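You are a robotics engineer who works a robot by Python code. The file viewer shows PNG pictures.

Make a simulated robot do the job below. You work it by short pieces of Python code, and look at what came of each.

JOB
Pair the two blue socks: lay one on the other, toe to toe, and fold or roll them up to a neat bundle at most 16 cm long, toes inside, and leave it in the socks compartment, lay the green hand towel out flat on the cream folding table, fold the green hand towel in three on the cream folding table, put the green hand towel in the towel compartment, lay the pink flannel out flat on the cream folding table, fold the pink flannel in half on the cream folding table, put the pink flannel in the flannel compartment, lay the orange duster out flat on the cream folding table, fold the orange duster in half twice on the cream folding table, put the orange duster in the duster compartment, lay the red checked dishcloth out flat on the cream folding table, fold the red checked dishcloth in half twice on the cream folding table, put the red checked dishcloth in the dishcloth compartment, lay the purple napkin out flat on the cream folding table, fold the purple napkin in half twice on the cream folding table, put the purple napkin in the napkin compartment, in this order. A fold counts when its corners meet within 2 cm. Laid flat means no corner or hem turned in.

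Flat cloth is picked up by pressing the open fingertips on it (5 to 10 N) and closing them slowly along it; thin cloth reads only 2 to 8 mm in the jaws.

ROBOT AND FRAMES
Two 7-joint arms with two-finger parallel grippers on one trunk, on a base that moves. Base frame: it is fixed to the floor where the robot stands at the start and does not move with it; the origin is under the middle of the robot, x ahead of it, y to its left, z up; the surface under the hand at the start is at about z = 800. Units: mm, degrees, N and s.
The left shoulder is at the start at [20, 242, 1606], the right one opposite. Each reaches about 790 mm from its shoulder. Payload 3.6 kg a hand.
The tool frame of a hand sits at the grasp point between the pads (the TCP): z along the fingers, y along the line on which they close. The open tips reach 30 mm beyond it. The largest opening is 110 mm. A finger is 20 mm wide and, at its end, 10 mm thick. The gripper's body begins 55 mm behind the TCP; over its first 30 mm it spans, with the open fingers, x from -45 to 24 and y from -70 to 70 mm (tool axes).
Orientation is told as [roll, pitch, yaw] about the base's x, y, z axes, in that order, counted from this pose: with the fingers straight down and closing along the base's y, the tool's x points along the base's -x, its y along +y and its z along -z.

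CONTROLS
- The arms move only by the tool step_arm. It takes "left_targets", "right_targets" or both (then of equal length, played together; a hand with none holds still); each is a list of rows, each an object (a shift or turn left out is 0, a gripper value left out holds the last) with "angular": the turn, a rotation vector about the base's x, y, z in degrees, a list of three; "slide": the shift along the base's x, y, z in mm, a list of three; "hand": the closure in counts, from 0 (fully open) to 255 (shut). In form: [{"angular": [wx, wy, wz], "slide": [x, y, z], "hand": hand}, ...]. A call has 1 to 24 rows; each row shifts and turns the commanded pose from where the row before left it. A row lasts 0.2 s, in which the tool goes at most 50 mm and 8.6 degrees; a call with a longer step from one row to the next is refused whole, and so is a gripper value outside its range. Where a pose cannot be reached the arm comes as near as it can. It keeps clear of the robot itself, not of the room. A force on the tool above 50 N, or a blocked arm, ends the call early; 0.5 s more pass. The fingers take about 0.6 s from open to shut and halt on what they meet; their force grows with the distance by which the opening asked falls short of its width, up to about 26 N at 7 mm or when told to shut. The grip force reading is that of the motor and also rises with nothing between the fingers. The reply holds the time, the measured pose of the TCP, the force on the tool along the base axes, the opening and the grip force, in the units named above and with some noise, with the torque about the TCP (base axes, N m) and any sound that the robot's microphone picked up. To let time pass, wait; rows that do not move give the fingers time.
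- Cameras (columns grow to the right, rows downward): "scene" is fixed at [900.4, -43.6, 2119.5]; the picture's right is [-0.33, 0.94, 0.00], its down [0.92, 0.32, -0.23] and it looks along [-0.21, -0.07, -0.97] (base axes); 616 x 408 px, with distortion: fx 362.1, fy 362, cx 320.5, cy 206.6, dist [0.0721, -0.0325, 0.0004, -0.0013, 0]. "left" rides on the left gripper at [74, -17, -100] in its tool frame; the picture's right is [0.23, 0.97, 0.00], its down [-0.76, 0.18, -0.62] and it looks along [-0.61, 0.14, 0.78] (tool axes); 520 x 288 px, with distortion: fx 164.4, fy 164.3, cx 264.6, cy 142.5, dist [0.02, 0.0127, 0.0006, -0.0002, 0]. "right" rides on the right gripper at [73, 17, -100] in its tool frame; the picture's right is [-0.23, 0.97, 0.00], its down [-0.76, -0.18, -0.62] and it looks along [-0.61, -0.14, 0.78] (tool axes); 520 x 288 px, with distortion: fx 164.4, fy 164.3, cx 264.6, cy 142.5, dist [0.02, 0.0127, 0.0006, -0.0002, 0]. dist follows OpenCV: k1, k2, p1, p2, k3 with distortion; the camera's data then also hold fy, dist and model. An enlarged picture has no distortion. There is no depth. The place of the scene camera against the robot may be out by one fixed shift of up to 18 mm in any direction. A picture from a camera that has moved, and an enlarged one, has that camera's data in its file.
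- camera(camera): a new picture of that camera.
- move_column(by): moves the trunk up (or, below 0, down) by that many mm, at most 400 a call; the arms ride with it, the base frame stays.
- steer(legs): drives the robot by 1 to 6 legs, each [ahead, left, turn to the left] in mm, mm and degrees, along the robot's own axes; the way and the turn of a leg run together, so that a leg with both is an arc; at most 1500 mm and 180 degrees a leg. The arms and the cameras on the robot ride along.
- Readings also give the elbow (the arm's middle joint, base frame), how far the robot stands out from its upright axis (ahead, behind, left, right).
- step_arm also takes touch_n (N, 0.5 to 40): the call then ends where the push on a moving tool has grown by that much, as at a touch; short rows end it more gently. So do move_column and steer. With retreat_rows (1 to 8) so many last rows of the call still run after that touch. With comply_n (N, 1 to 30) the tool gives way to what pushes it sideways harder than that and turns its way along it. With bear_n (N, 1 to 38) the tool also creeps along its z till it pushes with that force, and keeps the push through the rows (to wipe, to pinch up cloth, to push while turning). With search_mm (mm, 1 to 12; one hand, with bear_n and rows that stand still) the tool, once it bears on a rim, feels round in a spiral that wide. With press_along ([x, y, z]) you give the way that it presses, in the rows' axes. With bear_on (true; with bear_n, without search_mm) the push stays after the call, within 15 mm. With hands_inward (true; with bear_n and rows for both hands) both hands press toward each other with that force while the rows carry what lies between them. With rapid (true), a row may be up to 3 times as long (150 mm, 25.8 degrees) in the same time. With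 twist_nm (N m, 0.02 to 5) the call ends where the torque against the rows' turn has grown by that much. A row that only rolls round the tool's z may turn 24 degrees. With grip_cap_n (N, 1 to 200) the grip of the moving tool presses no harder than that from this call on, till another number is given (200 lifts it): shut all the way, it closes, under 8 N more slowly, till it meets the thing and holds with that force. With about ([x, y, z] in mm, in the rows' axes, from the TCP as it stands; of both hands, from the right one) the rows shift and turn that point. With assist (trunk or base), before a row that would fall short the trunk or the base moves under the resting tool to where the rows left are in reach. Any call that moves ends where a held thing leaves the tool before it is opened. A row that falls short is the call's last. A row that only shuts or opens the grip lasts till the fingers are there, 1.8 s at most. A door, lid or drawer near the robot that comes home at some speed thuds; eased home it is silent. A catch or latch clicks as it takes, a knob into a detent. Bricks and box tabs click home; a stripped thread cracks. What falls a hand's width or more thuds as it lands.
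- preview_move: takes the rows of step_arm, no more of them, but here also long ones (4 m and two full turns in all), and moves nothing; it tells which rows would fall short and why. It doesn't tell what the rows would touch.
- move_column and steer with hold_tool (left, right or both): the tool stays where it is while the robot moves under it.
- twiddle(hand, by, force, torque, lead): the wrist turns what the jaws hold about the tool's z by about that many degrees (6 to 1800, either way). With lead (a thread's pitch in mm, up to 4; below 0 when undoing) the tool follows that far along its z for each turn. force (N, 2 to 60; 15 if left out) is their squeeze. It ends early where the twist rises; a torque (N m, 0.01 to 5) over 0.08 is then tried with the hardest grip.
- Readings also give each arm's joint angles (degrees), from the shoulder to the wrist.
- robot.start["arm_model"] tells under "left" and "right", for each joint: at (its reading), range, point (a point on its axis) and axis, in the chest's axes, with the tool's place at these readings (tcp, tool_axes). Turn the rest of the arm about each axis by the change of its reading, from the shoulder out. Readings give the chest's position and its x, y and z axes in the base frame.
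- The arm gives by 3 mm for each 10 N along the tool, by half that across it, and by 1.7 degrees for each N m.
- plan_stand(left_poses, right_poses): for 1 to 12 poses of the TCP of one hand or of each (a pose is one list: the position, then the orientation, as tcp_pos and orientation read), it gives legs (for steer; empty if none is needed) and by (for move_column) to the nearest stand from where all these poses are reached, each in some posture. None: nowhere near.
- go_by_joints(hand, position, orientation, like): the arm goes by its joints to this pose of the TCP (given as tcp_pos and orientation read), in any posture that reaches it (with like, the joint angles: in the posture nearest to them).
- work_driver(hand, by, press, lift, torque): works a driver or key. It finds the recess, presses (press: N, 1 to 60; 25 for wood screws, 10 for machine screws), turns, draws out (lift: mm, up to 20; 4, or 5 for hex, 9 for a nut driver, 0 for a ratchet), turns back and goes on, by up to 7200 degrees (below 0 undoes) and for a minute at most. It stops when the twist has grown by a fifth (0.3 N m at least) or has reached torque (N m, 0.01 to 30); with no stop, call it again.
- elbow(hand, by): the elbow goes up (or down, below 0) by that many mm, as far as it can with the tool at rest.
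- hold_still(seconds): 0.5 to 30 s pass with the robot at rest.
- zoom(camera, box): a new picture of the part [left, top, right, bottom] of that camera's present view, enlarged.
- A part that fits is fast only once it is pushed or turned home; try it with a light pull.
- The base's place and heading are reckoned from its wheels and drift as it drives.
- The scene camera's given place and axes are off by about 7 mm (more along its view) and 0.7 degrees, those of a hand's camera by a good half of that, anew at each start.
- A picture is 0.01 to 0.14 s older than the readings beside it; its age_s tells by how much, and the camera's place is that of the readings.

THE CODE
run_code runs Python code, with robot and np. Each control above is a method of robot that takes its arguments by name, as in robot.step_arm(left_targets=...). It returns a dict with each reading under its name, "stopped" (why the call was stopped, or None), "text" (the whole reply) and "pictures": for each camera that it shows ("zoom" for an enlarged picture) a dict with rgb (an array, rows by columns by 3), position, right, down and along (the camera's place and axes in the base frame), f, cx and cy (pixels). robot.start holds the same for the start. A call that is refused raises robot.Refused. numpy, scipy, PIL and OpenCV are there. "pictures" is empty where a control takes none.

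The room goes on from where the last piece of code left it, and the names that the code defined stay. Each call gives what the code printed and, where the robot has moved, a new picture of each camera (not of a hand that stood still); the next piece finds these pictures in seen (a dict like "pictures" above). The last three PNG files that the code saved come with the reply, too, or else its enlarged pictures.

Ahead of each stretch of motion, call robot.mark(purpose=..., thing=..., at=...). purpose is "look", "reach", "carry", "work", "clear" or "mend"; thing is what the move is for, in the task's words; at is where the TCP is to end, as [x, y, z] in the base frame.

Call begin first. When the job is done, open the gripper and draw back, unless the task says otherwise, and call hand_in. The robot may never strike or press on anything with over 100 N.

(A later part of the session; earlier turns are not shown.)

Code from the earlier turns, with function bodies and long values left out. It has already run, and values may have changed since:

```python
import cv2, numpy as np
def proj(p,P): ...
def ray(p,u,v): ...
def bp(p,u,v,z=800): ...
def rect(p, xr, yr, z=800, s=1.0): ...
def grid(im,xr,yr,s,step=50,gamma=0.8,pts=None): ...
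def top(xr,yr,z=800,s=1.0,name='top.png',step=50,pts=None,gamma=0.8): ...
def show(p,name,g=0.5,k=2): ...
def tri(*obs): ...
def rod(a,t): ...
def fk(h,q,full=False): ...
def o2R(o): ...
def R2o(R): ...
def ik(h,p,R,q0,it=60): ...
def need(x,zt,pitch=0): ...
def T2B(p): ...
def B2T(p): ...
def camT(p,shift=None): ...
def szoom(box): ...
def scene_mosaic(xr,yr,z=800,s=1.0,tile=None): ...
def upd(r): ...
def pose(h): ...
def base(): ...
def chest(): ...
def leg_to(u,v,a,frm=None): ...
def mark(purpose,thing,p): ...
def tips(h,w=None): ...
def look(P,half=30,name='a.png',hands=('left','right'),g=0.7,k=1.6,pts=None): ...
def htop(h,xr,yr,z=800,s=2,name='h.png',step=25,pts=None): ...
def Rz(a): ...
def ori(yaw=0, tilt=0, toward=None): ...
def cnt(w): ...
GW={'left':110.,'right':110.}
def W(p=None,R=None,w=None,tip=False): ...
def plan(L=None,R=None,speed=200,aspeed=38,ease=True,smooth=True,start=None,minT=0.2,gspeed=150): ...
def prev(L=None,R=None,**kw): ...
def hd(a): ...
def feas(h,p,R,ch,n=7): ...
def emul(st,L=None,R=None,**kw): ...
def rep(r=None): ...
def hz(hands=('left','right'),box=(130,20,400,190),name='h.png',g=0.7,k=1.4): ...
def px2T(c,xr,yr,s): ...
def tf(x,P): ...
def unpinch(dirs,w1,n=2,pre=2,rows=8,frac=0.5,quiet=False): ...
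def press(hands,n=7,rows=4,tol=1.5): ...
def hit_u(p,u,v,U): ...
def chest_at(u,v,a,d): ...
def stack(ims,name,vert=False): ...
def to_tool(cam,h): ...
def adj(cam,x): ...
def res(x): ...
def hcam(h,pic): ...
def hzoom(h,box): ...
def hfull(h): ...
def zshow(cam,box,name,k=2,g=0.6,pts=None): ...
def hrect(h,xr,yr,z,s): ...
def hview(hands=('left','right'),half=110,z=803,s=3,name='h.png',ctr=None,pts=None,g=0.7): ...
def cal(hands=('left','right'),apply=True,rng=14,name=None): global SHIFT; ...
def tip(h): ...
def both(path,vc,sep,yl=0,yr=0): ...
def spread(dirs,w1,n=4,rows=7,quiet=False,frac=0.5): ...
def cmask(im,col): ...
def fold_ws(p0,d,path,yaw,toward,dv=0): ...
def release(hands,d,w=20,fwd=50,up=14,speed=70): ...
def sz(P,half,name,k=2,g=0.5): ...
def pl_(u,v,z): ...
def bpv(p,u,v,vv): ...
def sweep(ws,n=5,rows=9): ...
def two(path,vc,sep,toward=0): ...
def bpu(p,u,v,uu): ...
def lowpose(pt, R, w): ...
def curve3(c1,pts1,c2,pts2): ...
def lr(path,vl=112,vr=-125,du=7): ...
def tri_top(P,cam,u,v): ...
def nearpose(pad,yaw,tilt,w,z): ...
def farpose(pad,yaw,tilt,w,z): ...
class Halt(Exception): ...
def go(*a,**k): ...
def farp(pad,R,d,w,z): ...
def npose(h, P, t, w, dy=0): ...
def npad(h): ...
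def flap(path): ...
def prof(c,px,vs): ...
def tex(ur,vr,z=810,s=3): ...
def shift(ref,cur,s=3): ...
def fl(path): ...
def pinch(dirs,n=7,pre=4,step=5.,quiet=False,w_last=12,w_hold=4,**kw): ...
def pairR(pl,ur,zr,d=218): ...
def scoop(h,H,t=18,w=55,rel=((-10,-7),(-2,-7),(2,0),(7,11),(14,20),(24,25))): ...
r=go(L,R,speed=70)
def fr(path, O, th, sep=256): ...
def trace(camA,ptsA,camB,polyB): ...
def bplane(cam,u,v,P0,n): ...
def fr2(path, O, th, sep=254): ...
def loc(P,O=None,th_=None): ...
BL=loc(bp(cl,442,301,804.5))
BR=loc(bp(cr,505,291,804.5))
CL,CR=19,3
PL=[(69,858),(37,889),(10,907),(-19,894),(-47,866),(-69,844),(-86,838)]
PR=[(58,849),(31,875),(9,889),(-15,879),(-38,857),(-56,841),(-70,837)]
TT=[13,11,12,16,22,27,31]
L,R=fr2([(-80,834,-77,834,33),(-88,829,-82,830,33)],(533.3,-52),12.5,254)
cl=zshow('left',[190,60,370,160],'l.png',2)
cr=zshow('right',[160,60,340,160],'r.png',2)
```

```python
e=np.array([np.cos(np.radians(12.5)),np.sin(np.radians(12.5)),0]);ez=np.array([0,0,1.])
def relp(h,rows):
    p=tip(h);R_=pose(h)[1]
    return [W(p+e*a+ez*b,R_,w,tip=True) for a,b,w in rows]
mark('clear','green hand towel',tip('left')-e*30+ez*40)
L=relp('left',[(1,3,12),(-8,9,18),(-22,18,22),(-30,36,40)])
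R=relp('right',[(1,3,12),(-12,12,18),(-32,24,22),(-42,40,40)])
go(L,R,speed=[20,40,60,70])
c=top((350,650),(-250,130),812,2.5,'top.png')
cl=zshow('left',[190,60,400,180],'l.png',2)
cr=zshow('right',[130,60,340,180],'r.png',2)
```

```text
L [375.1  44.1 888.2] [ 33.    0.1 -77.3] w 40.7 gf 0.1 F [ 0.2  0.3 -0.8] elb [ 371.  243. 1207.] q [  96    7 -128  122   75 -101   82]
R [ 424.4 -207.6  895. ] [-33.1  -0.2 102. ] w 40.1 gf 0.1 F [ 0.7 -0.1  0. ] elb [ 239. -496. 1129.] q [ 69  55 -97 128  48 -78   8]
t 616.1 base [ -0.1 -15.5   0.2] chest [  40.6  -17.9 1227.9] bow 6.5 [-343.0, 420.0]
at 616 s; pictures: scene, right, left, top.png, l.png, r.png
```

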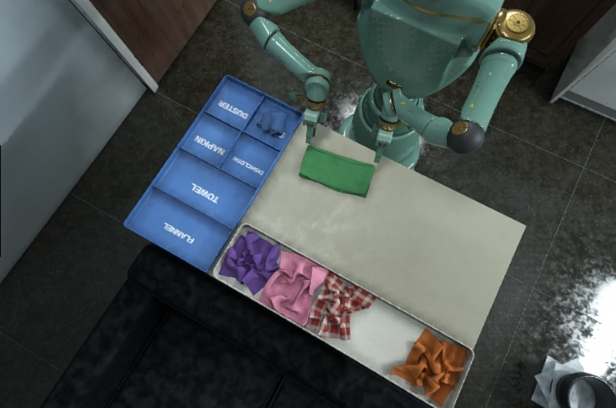

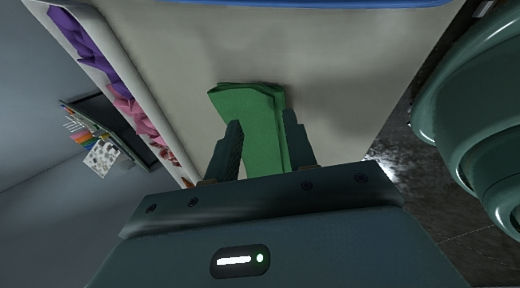

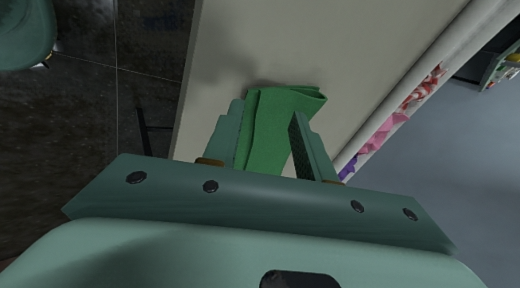

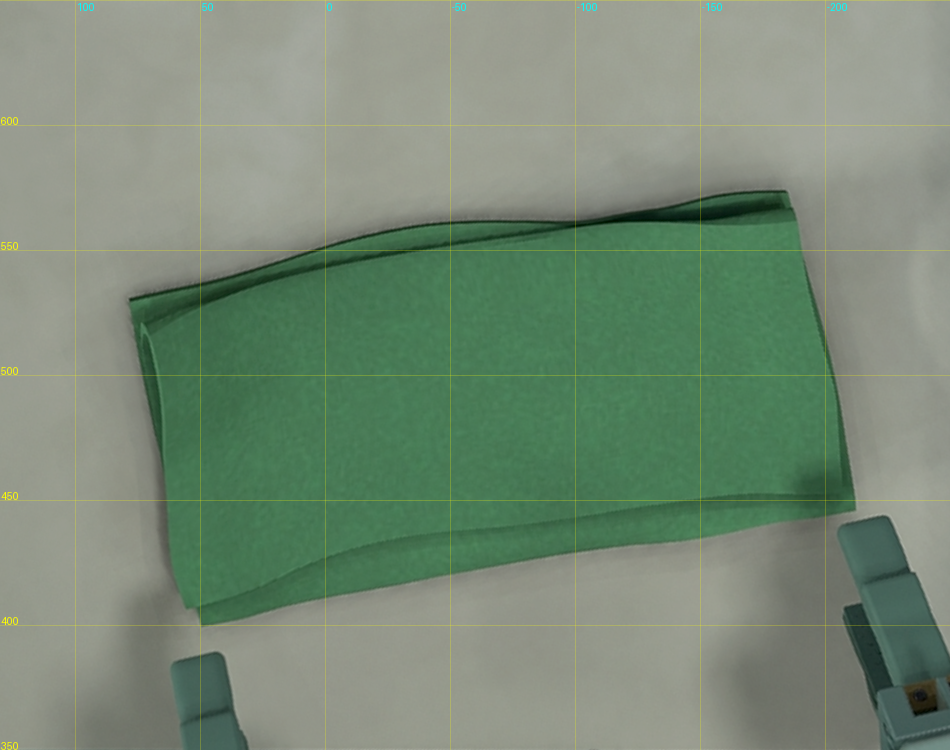

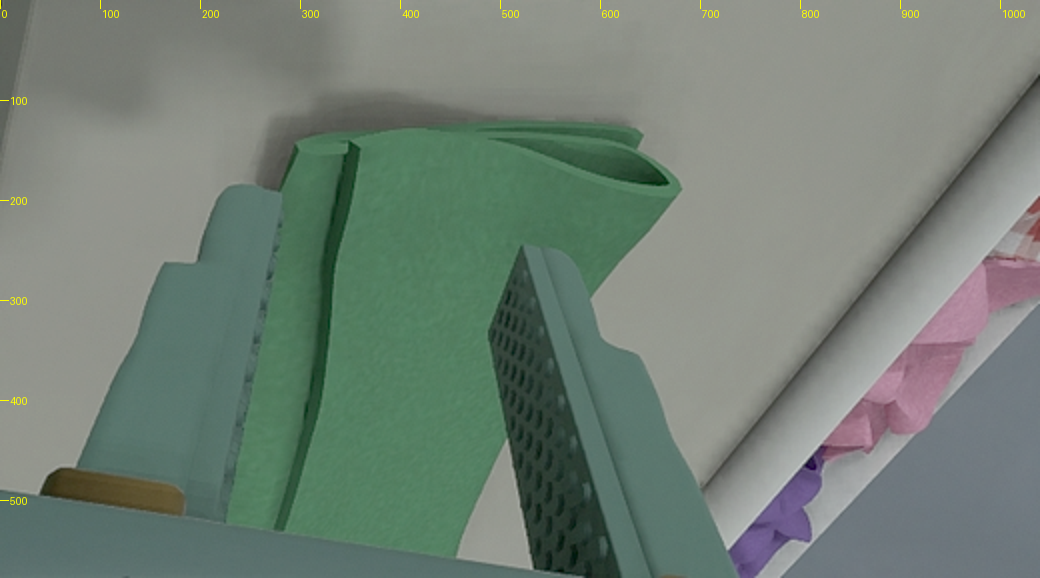

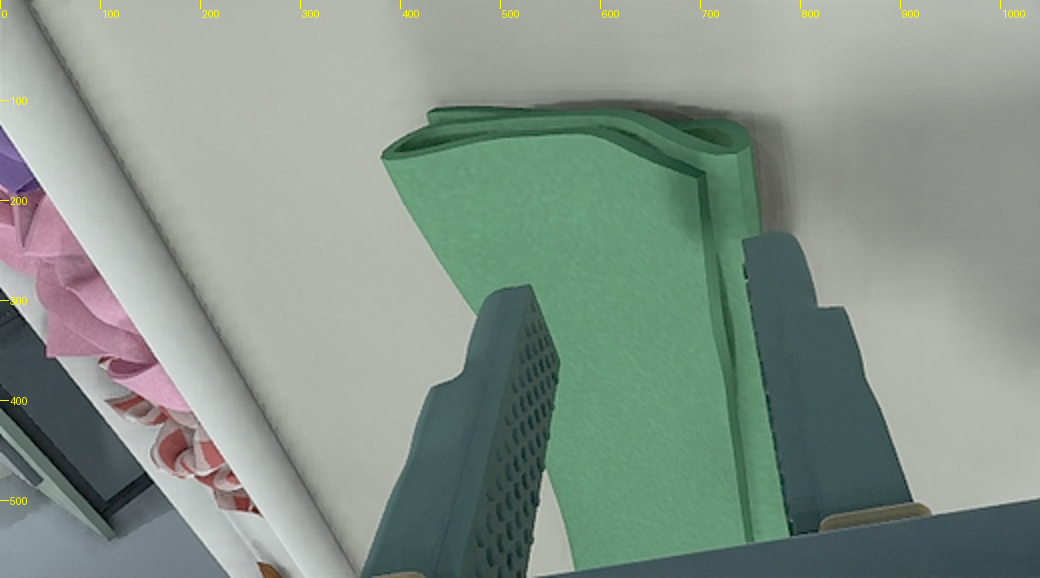

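```python
th=10;e=np.array([np.cos(np.radians(th)),np.sin(np.radians(th)),0])
NO={'left':np.array([403,34,0.]),'right':np.array([444,-196,0.])}
def sc(h,rows,t=17):
    return [npose(h,NO[h]+e*r_[0]+ez*r_[1],r_[3] if len(r_)>3 else t,r_[2],th) for r_ in rows]
rows=[(-14,822,62,20),(-7,804.5,64)]
L,R=sc('left',rows),sc('right',rows)
print(prev(L,R))
mark('reach','green hand towel',(NO['left']+NO['right'])/2+[25,0,812])
go(L,R,speed=[70,40])
print(npad('left'),npad('right'))
cl=zshow('left',[190,60,400,180],'l.png',2)
cr=zshow('right',[130,60,340,180],'r.png',2)
```

```text
(4, 'every row is in reach')
L [417.8  33.5 845.9] [ 17.    0.1 -80.4] w 63.5 gf 0.0 F [ 0.5  0.6 -0.2] elb [ 366.  268. 1180.] q [  90   13 -122  105   78  -78   47]
R [ 459.1 -192.8  842.5] [-16.9  -0.2 100.2] w 63.9 gf 0.1 F [-0.4  0.2 -0.5] elb [ 284. -450. 1119.] q [ 71  43 -97 108  70 -77  -3]
t 618.3 base [ -0.1 -15.5   0.2] chest [  40.7  -18.  1227.9] bow 6.5 [-343.0, 420.0]
(array([396.5,  30. , 807.9]), array([456.3,  40.1, 826.5])) (array([ 437.5, -196.6,  804.5]), array([ 497.7, -185.8,  823.1]))
at 618 s; pictures: scene, right, left, l.png, r.png
```

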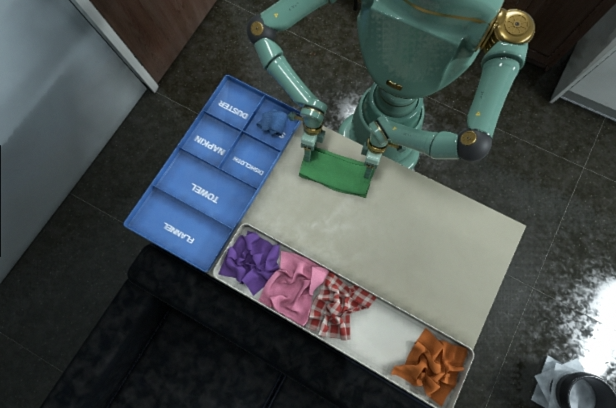

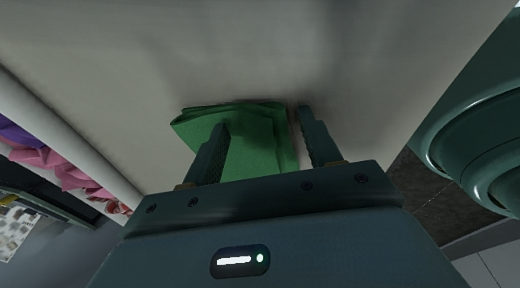

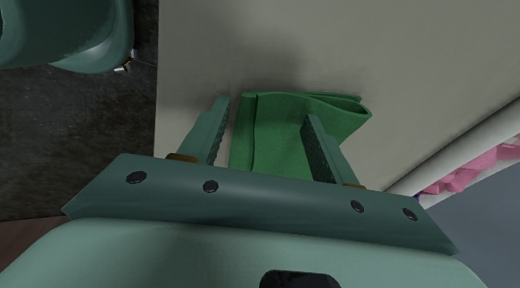

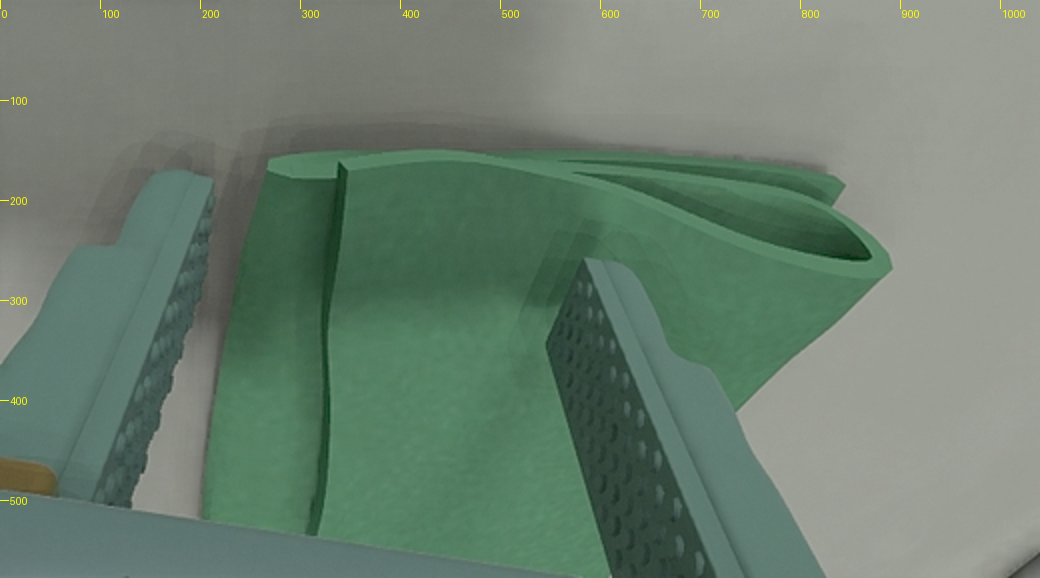

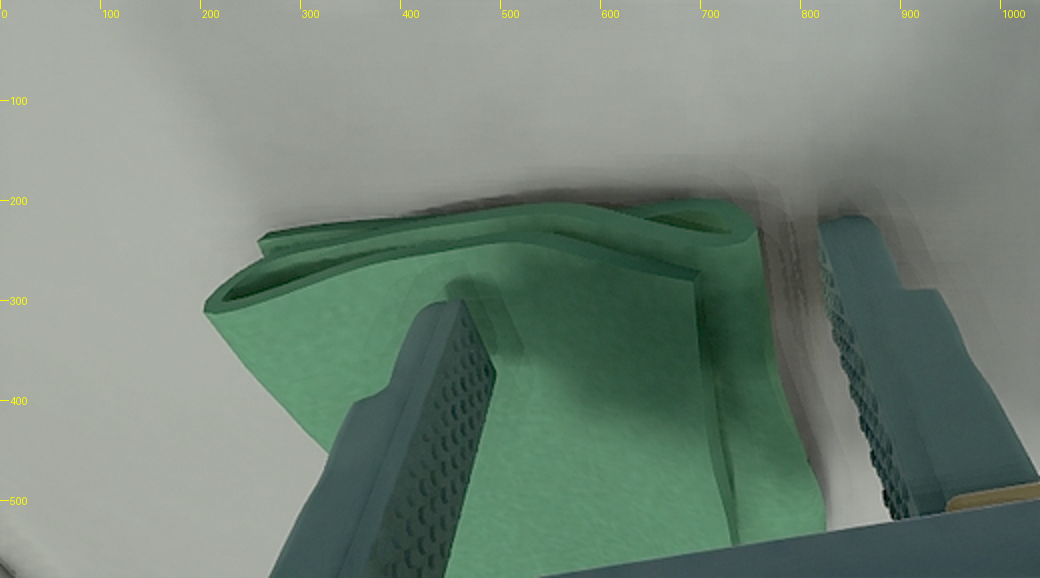

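```python
nl=bp(cl,254,220,807);nr=bp(cr,764,280,810);print(nl,nr)
print((nl-NO['left'])@e,(nr-NO['right'])@e)
NO['left']=NO['left']+e*((nl-NO['left'])@e);NO['right']=NO['right']+e*((nr-NO['right'])@e)
mark('work','green hand towel',(NO['left']+NO['right'])/2+[40,0,830])
rows=[(-2,803.6,64),(3,803.8,64),(6,808,64),(10,816,64)]
go(sc('left',rows),sc('right',rows),speed=[25,20,20,25])
print(npad('left'),npad('right'))
cl=zshow('left',[190,60,400,180],'l.png',2)
cr=zshow('right',[130,60,340,180],'r.png',2)
```

```text
[403.3  37.6 807. ] [ 447.9 -199.   810. ]
0.9020983518866241 3.3301620009161192
L [433.6  41.1 853.2] [ 17.2  -0.4 -79.9] w 63.5 gf 0.1 F [-0.2  0.4 -0.5] elb [ 368.  280. 1187.] q [  91   15 -121  104   79  -77   44]
R [ 477.9 -190.5  854.2] [-17.1   0.2 100.2] w 63.0 gf 0.0 F [-1.4 -0.1 -0.1] elb [ 293. -441. 1120.] q [ 73  41 -96 105  73 -78  -5]
t 620.2 base [ -0.1 -15.5   0.2] chest [  40.8  -18.  1227.9] bow 6.5 [-343.0, 420.0]
(array([412.5,  37.1, 815.2]), array([472.2,  47.8, 833.9])) (array([ 457. , -194.4,  816.3]), array([ 516.3, -183.7,  834.8]))
at 620 s; pictures: scene, right, left, l.png, r.png
```

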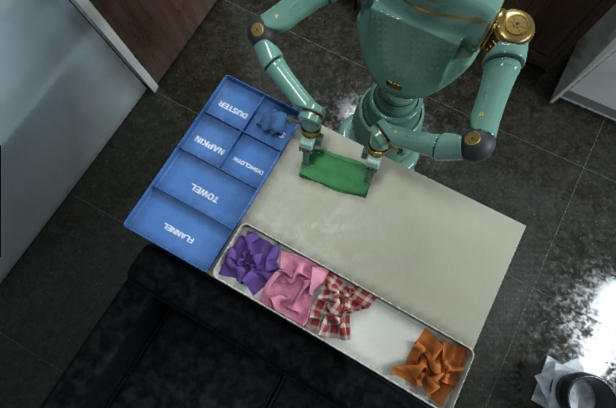

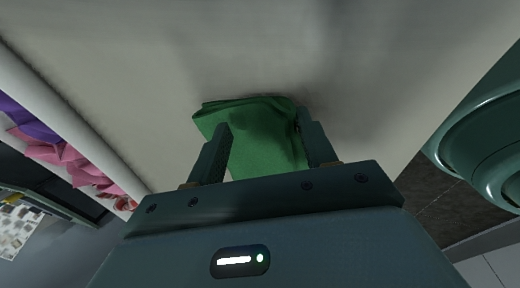

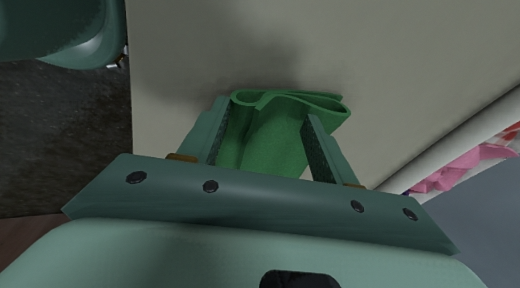

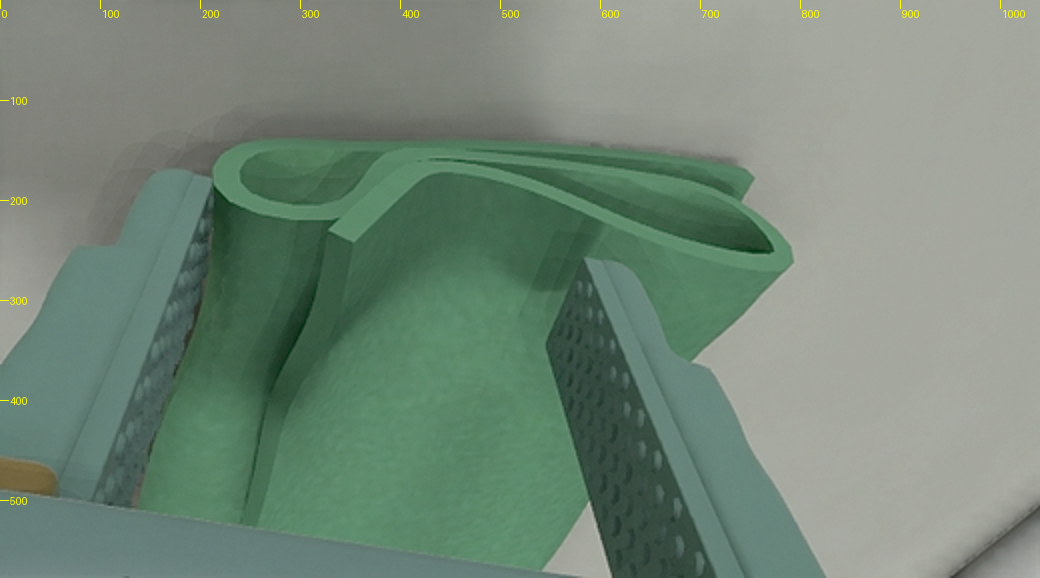

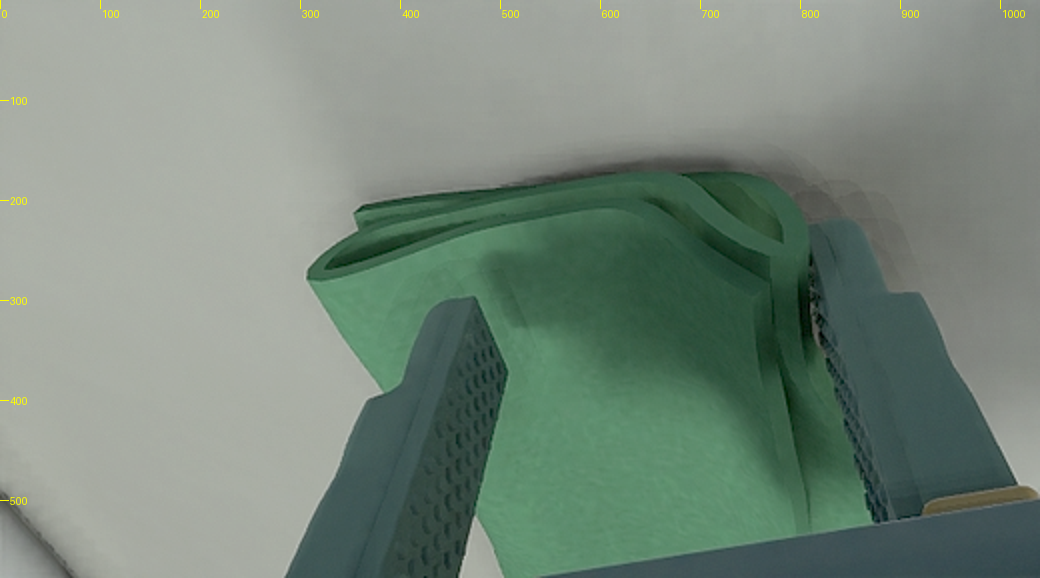

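```python
rows=[(13,823,60),(17,829,56)]
go(sc('left',rows),sc('right',rows),speed=[25,25])
print(npad('left'),npad('right'))
cl=zshow('left',[190,60,400,180],'l.png',2)
cr=zshow('right',[130,60,340,180],'r.png',2)
c=sz([460,-70,820],36,'a.png',1.8)
```

```text
L [439.1  40.8 865.5] [ 16.8   0.2 -79.9] w 55.7 gf 0.1 F [-0.8  0.1  0.1] elb [ 369.  278. 1192.] q [  93   15 -120  104   82  -78   43]
R [ 482.1 -189.8  864.3] [-17.    0.3  99.7] w 56.3 gf 0.0 F [-0.5  1.2 -0.6] elb [ 295. -441. 1130.] q [ 75  41 -96 105  75 -80  -5]
t 621.9 base [ -0.1 -15.5   0.2] chest [  40.8  -17.9 1227.9] bow 6.5 [-343.0, 420.0]
(array([421.3,  37.7, 828.7]), array([473.9,  47. , 844.8])) (array([ 464.2, -193.1,  827.4]), array([ 517.3, -183.9,  843.8]))
at 622 s; pictures: scene, right, left, l.png, r.png, a.png
```

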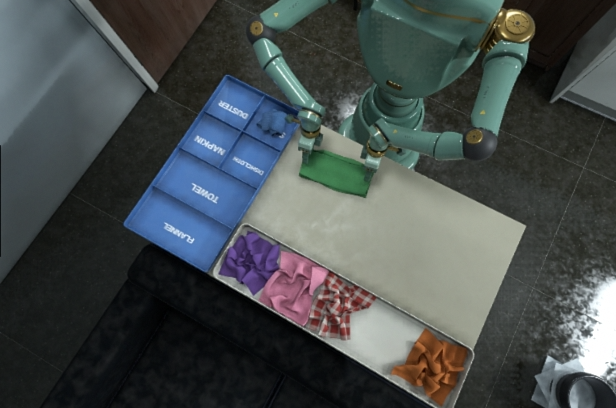

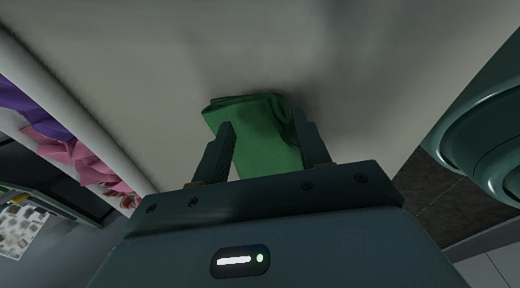

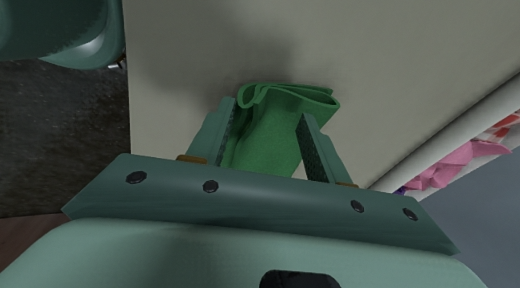

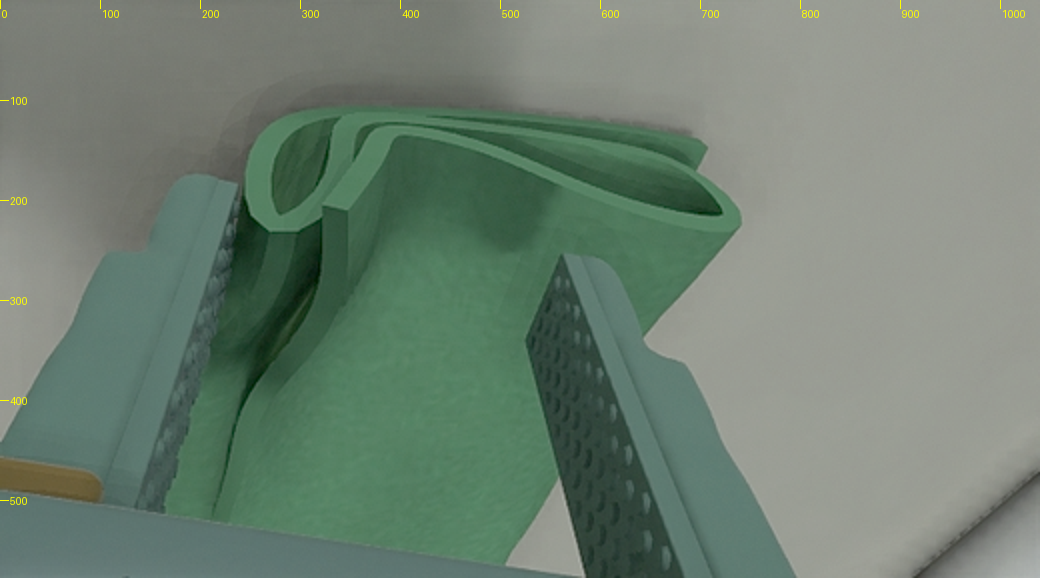

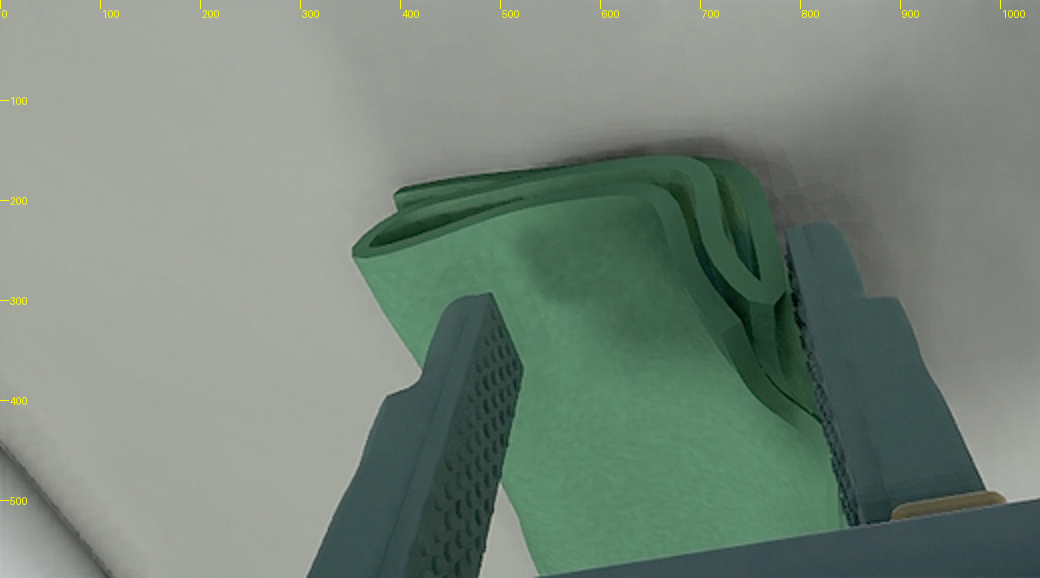

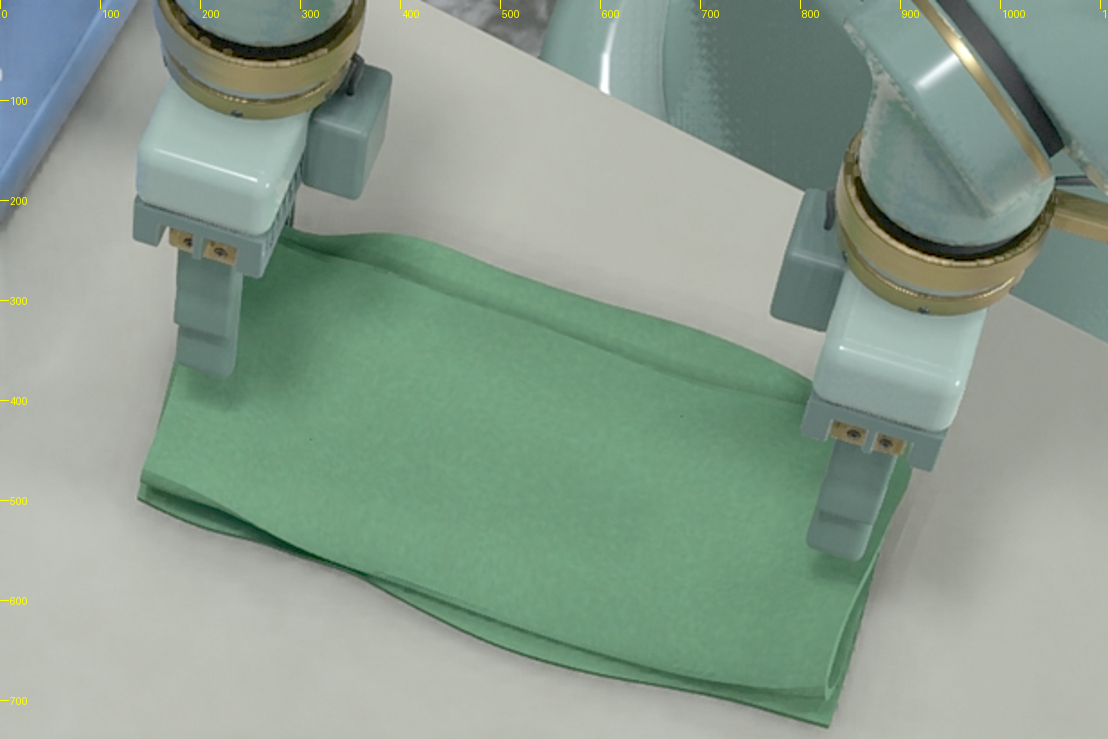

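```python
rows=[(18,823,46),(19,817,34),(19,815,24),(19,815,15)]
go(sc('left',rows),sc('right',rows),speed=25,gspeed=40)
print(npad('left'),npad('right'))
cl=zshow('left',[210,60,340,150],'l.png',2)
cr=zshow('right',[190,60,320,150],'r.png',2)
```

```text
L [420.8  36.5 846.3] [ 16.8  -0.2 -79.6] w 14.0 gf 0.6 F [ 0.1 -0.1 -0.4] elb [ 365.  276. 1180.] q [  90   14 -122  104   78  -78   47]
R [ 464.6 -191.7  847.2] [-17.1  -0.3 100.3] w 13.6 gf 1.3 F [-0.6  0.   0.6] elb [ 286. -450. 1123.] q [ 73  42 -98 107  71 -77  -3]
t 623.6 base [ -0.1 -15.5   0.2] chest [  40.8  -17.9 1227.5] bow 6.5 [-343.0, 420.0]
(array([422.8,  36.8, 815.6]), array([436. ,  39.2, 819.6])) (array([ 466.8, -191.2,  816.5]), array([ 479.6, -188.9,  820.5]))
at 624 s; pictures: scene, right, left, l.png, r.png
```

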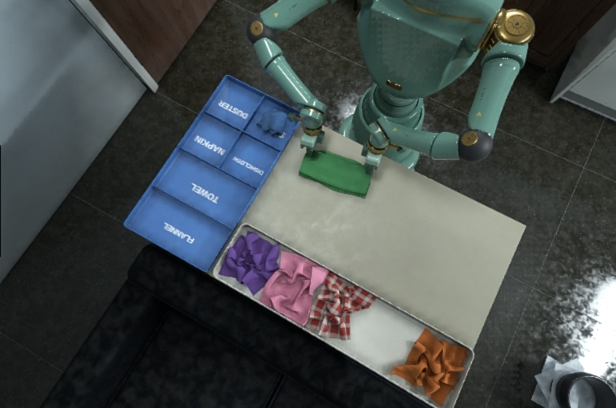

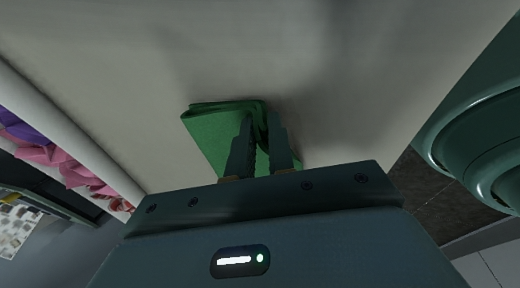

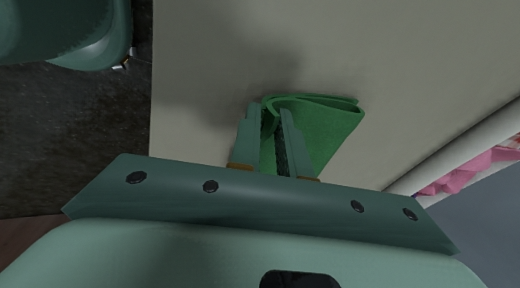

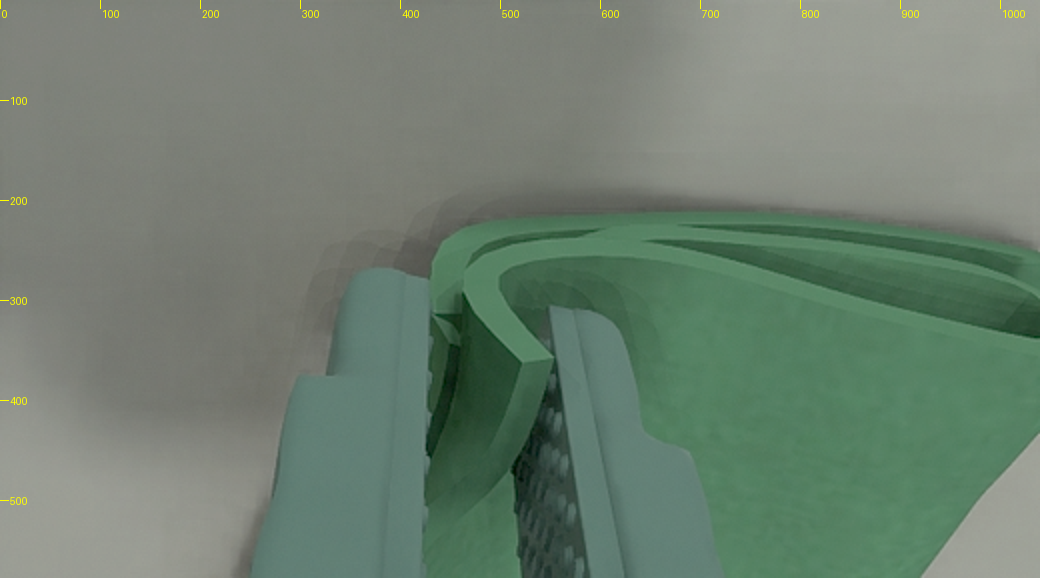

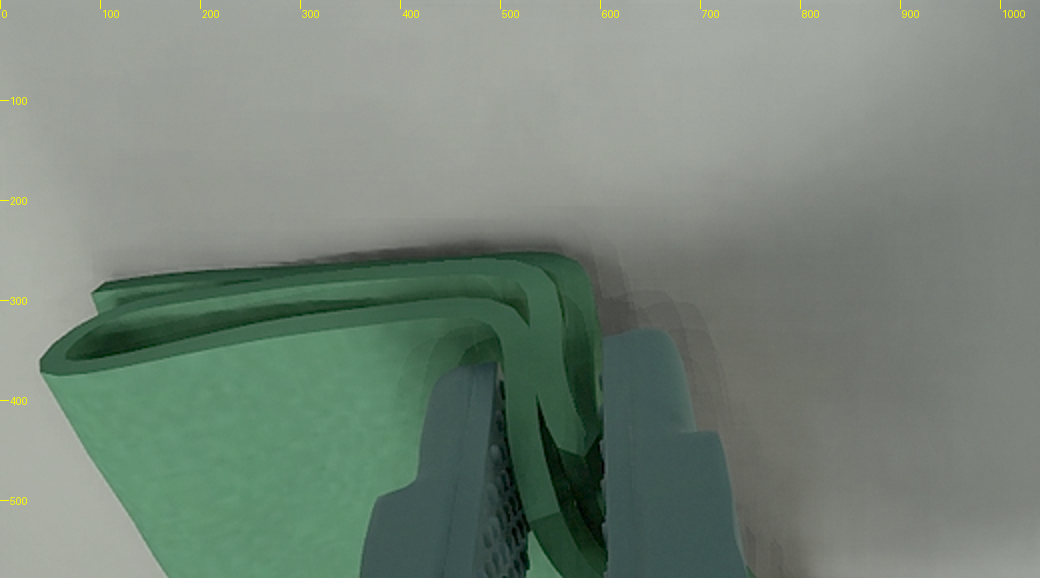

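```python
L=sc('left',[(19,814,8)]);R=sc('right',[(19,815,8)])
go(L,R,speed=25,gspeed=30)
r=upd(robot.step_arm(left_targets=[{'hand':255}],right_targets=[{'hand':255}]));GW['left']=GW['right']=0;rep(r)
mark('carry','green hand towel',(tip('left')+tip('right'))/2+[12,0,35])
L=[W(tip('left')+e*8+ez*30,ori(-90+th,22,th),tip=True)];R=[W(tip('right')+e*8+ez*30,ori(90+th,22,th),tip=True)]
go(L,R,speed=50)
cl=zshow('left',[210,50,390,150],'l.png',2)
cr=zshow('right',[140,50,320,150],'r.png',2)
c=sz([460,-70,820],36,'a.png',1.8)
```

```text
STOPPED: stopped in row 2 (left hand): the held thing left the tool; the commanded pose is now the measured one
L [418.7  36.2 843.7] [ 17.3   0.1 -80.2] w 11.6 gf 0.6 F [-0.3  0.7 -0.1] elb [ 365.  274. 1176.] q [  90   14 -122  105   78  -78   48]
R [ 460.2 -193.1  844.7] [-17.2   0.1  99.7] w 9.1 gf 8.6 F [ 1.6 -0.5  1.9] elb [ 287. -451. 1121.] q [ 73  43 -98 108  70 -77  -2]
t 625.1 base [ -0.1 -15.5   0.2] chest [  40.7  -17.8 1227.4] bow 6.5 [-342.0, 421.0]
Traceback (most recent call last):
  File "code270", line 2, in <module>
    go(L,R,speed=25,gspeed=30)
    ~~^^^^^^^^^^^^^^^^^^^^^^^^
  File "code160", line 5, in go
    if r['stopped'] and not k.get('opts',{}).get('touch_n'): raise Halt(r['stopped'])
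                                                             ^^^^^^^^^^^^^^^^^^^^^^^^
Halt: stopped in row 2 (left hand): the held thing left the tool; the commanded pose is now the measured one
at 625 s; pictures: scene, right, left
```

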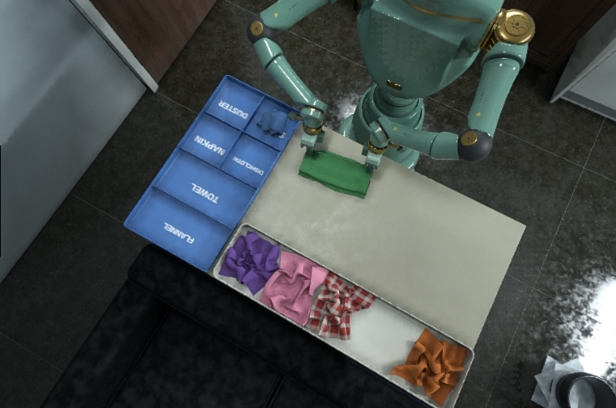

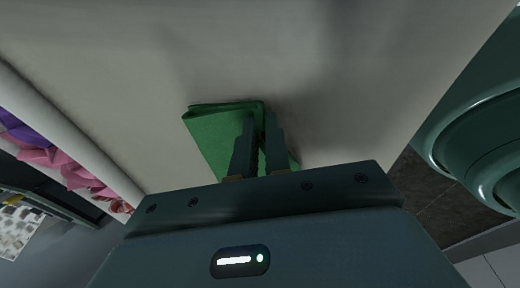

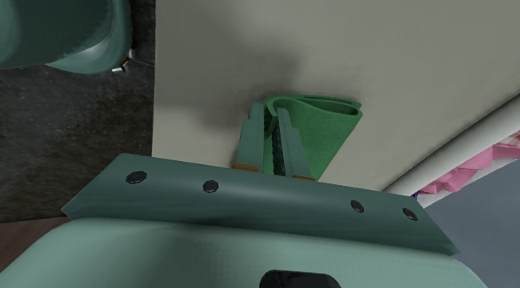

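```python
r=upd(robot.step_arm(left_targets=[{'hand':255}],right_targets=[{'hand':255}]));GW['left']=GW['right']=0;rep(r)
cl=zshow('left',[230,70,320,140],'l.png',2)
cr=zshow('right',[210,70,300,140],'r.png',2)
```

```text
L [418.1  36.4 843.6] [ 17.3   0.1 -80.2] w 7.0 gf 20.9 F [ 0.3 -0.9  1.6] elb [ 366.  273. 1177.] q [  90   14 -122  105   78  -78   48]
R [ 460.2 -193.1  844.8] [-17.2   0.1  99.7] w 9.1 gf 9.1 F [0.  0.5 0.9] elb [ 287. -451. 1121.] q [ 73  43 -98 108  70 -77  -2]
t 630.8 base [ -0.1 -15.5   0.2] chest [  40.7  -17.9 1227.5] bow 6.5 [-342.0, 421.0]
at 631 s; pictures: scene, l.png, r.png
```

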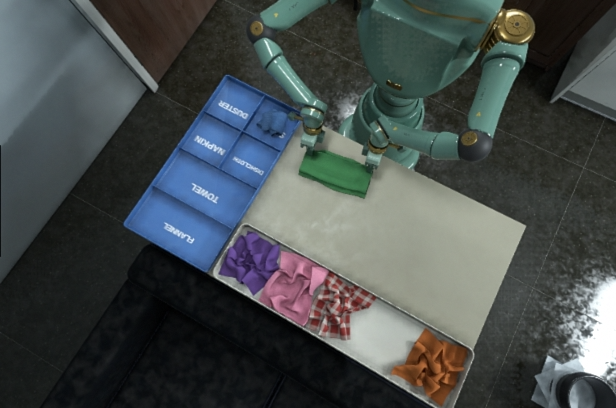

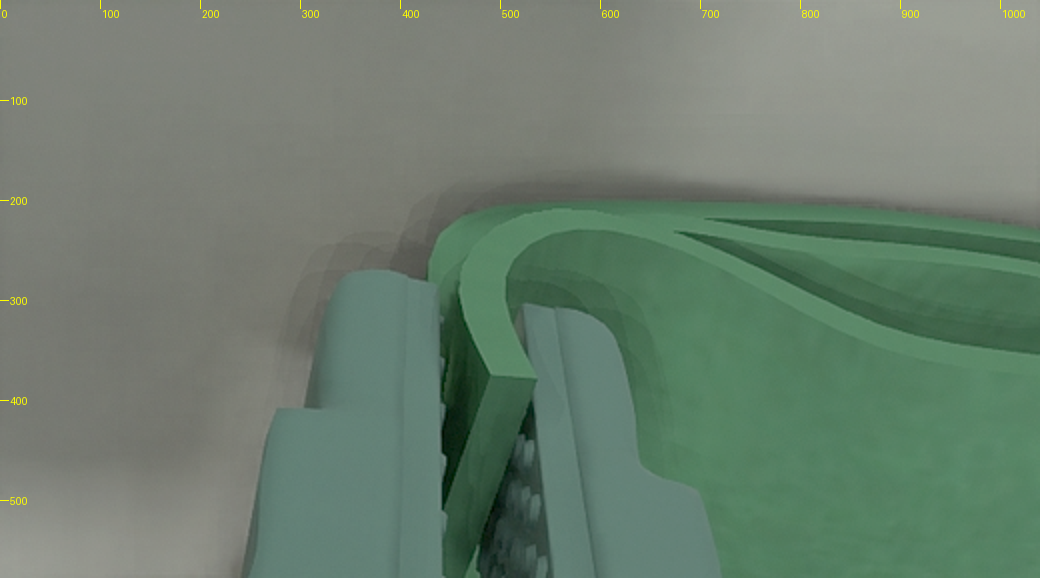

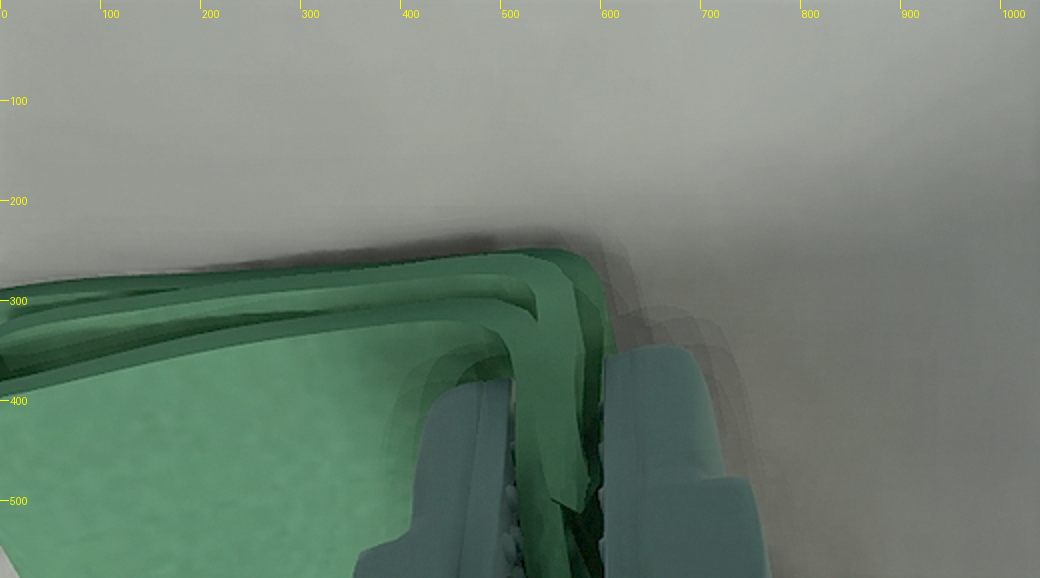

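```python
mark('carry','green hand towel',(tip('left')+tip('right'))/2+[12,0,35])
L=[W(tip('left')+e*10+ez*36,ori(-90+th,22,th),tip=True)];R=[W(tip('right')+e*10+ez*36,ori(90+th,22,th),tip=True)]
go(L,R,speed=50)
cl=zshow('left',[210,50,390,150],'l.png',2)
cr=zshow('right',[140,50,320,150],'r.png',2)
c=sz([460,-70,820],36,'a.png',1.8)
```

```text
L [426.1  36.9 879.5] [ 21.9   0.2 -80. ] w 6.1 gf 17.9 F [0.1 0.2 0. ] elb [ 370.  272. 1204.] q [  95   14 -121  109   79  -83   53]
R [ 467.3 -191.2  879.7] [-22.1   0.1 100.2] w 9.0 gf 9.2 F [0.2 0.3 0.2] elb [ 284. -461. 1135.] q [ 75  45 -97 113  68 -79   1]
t 632.1 base [ -0.1 -15.5   0.2] chest [  40.9  -18.  1227.4] bow 6.5 [-342.0, 421.0]
at 632 s; pictures: scene, right, left, l.png, r.png, a.png
```

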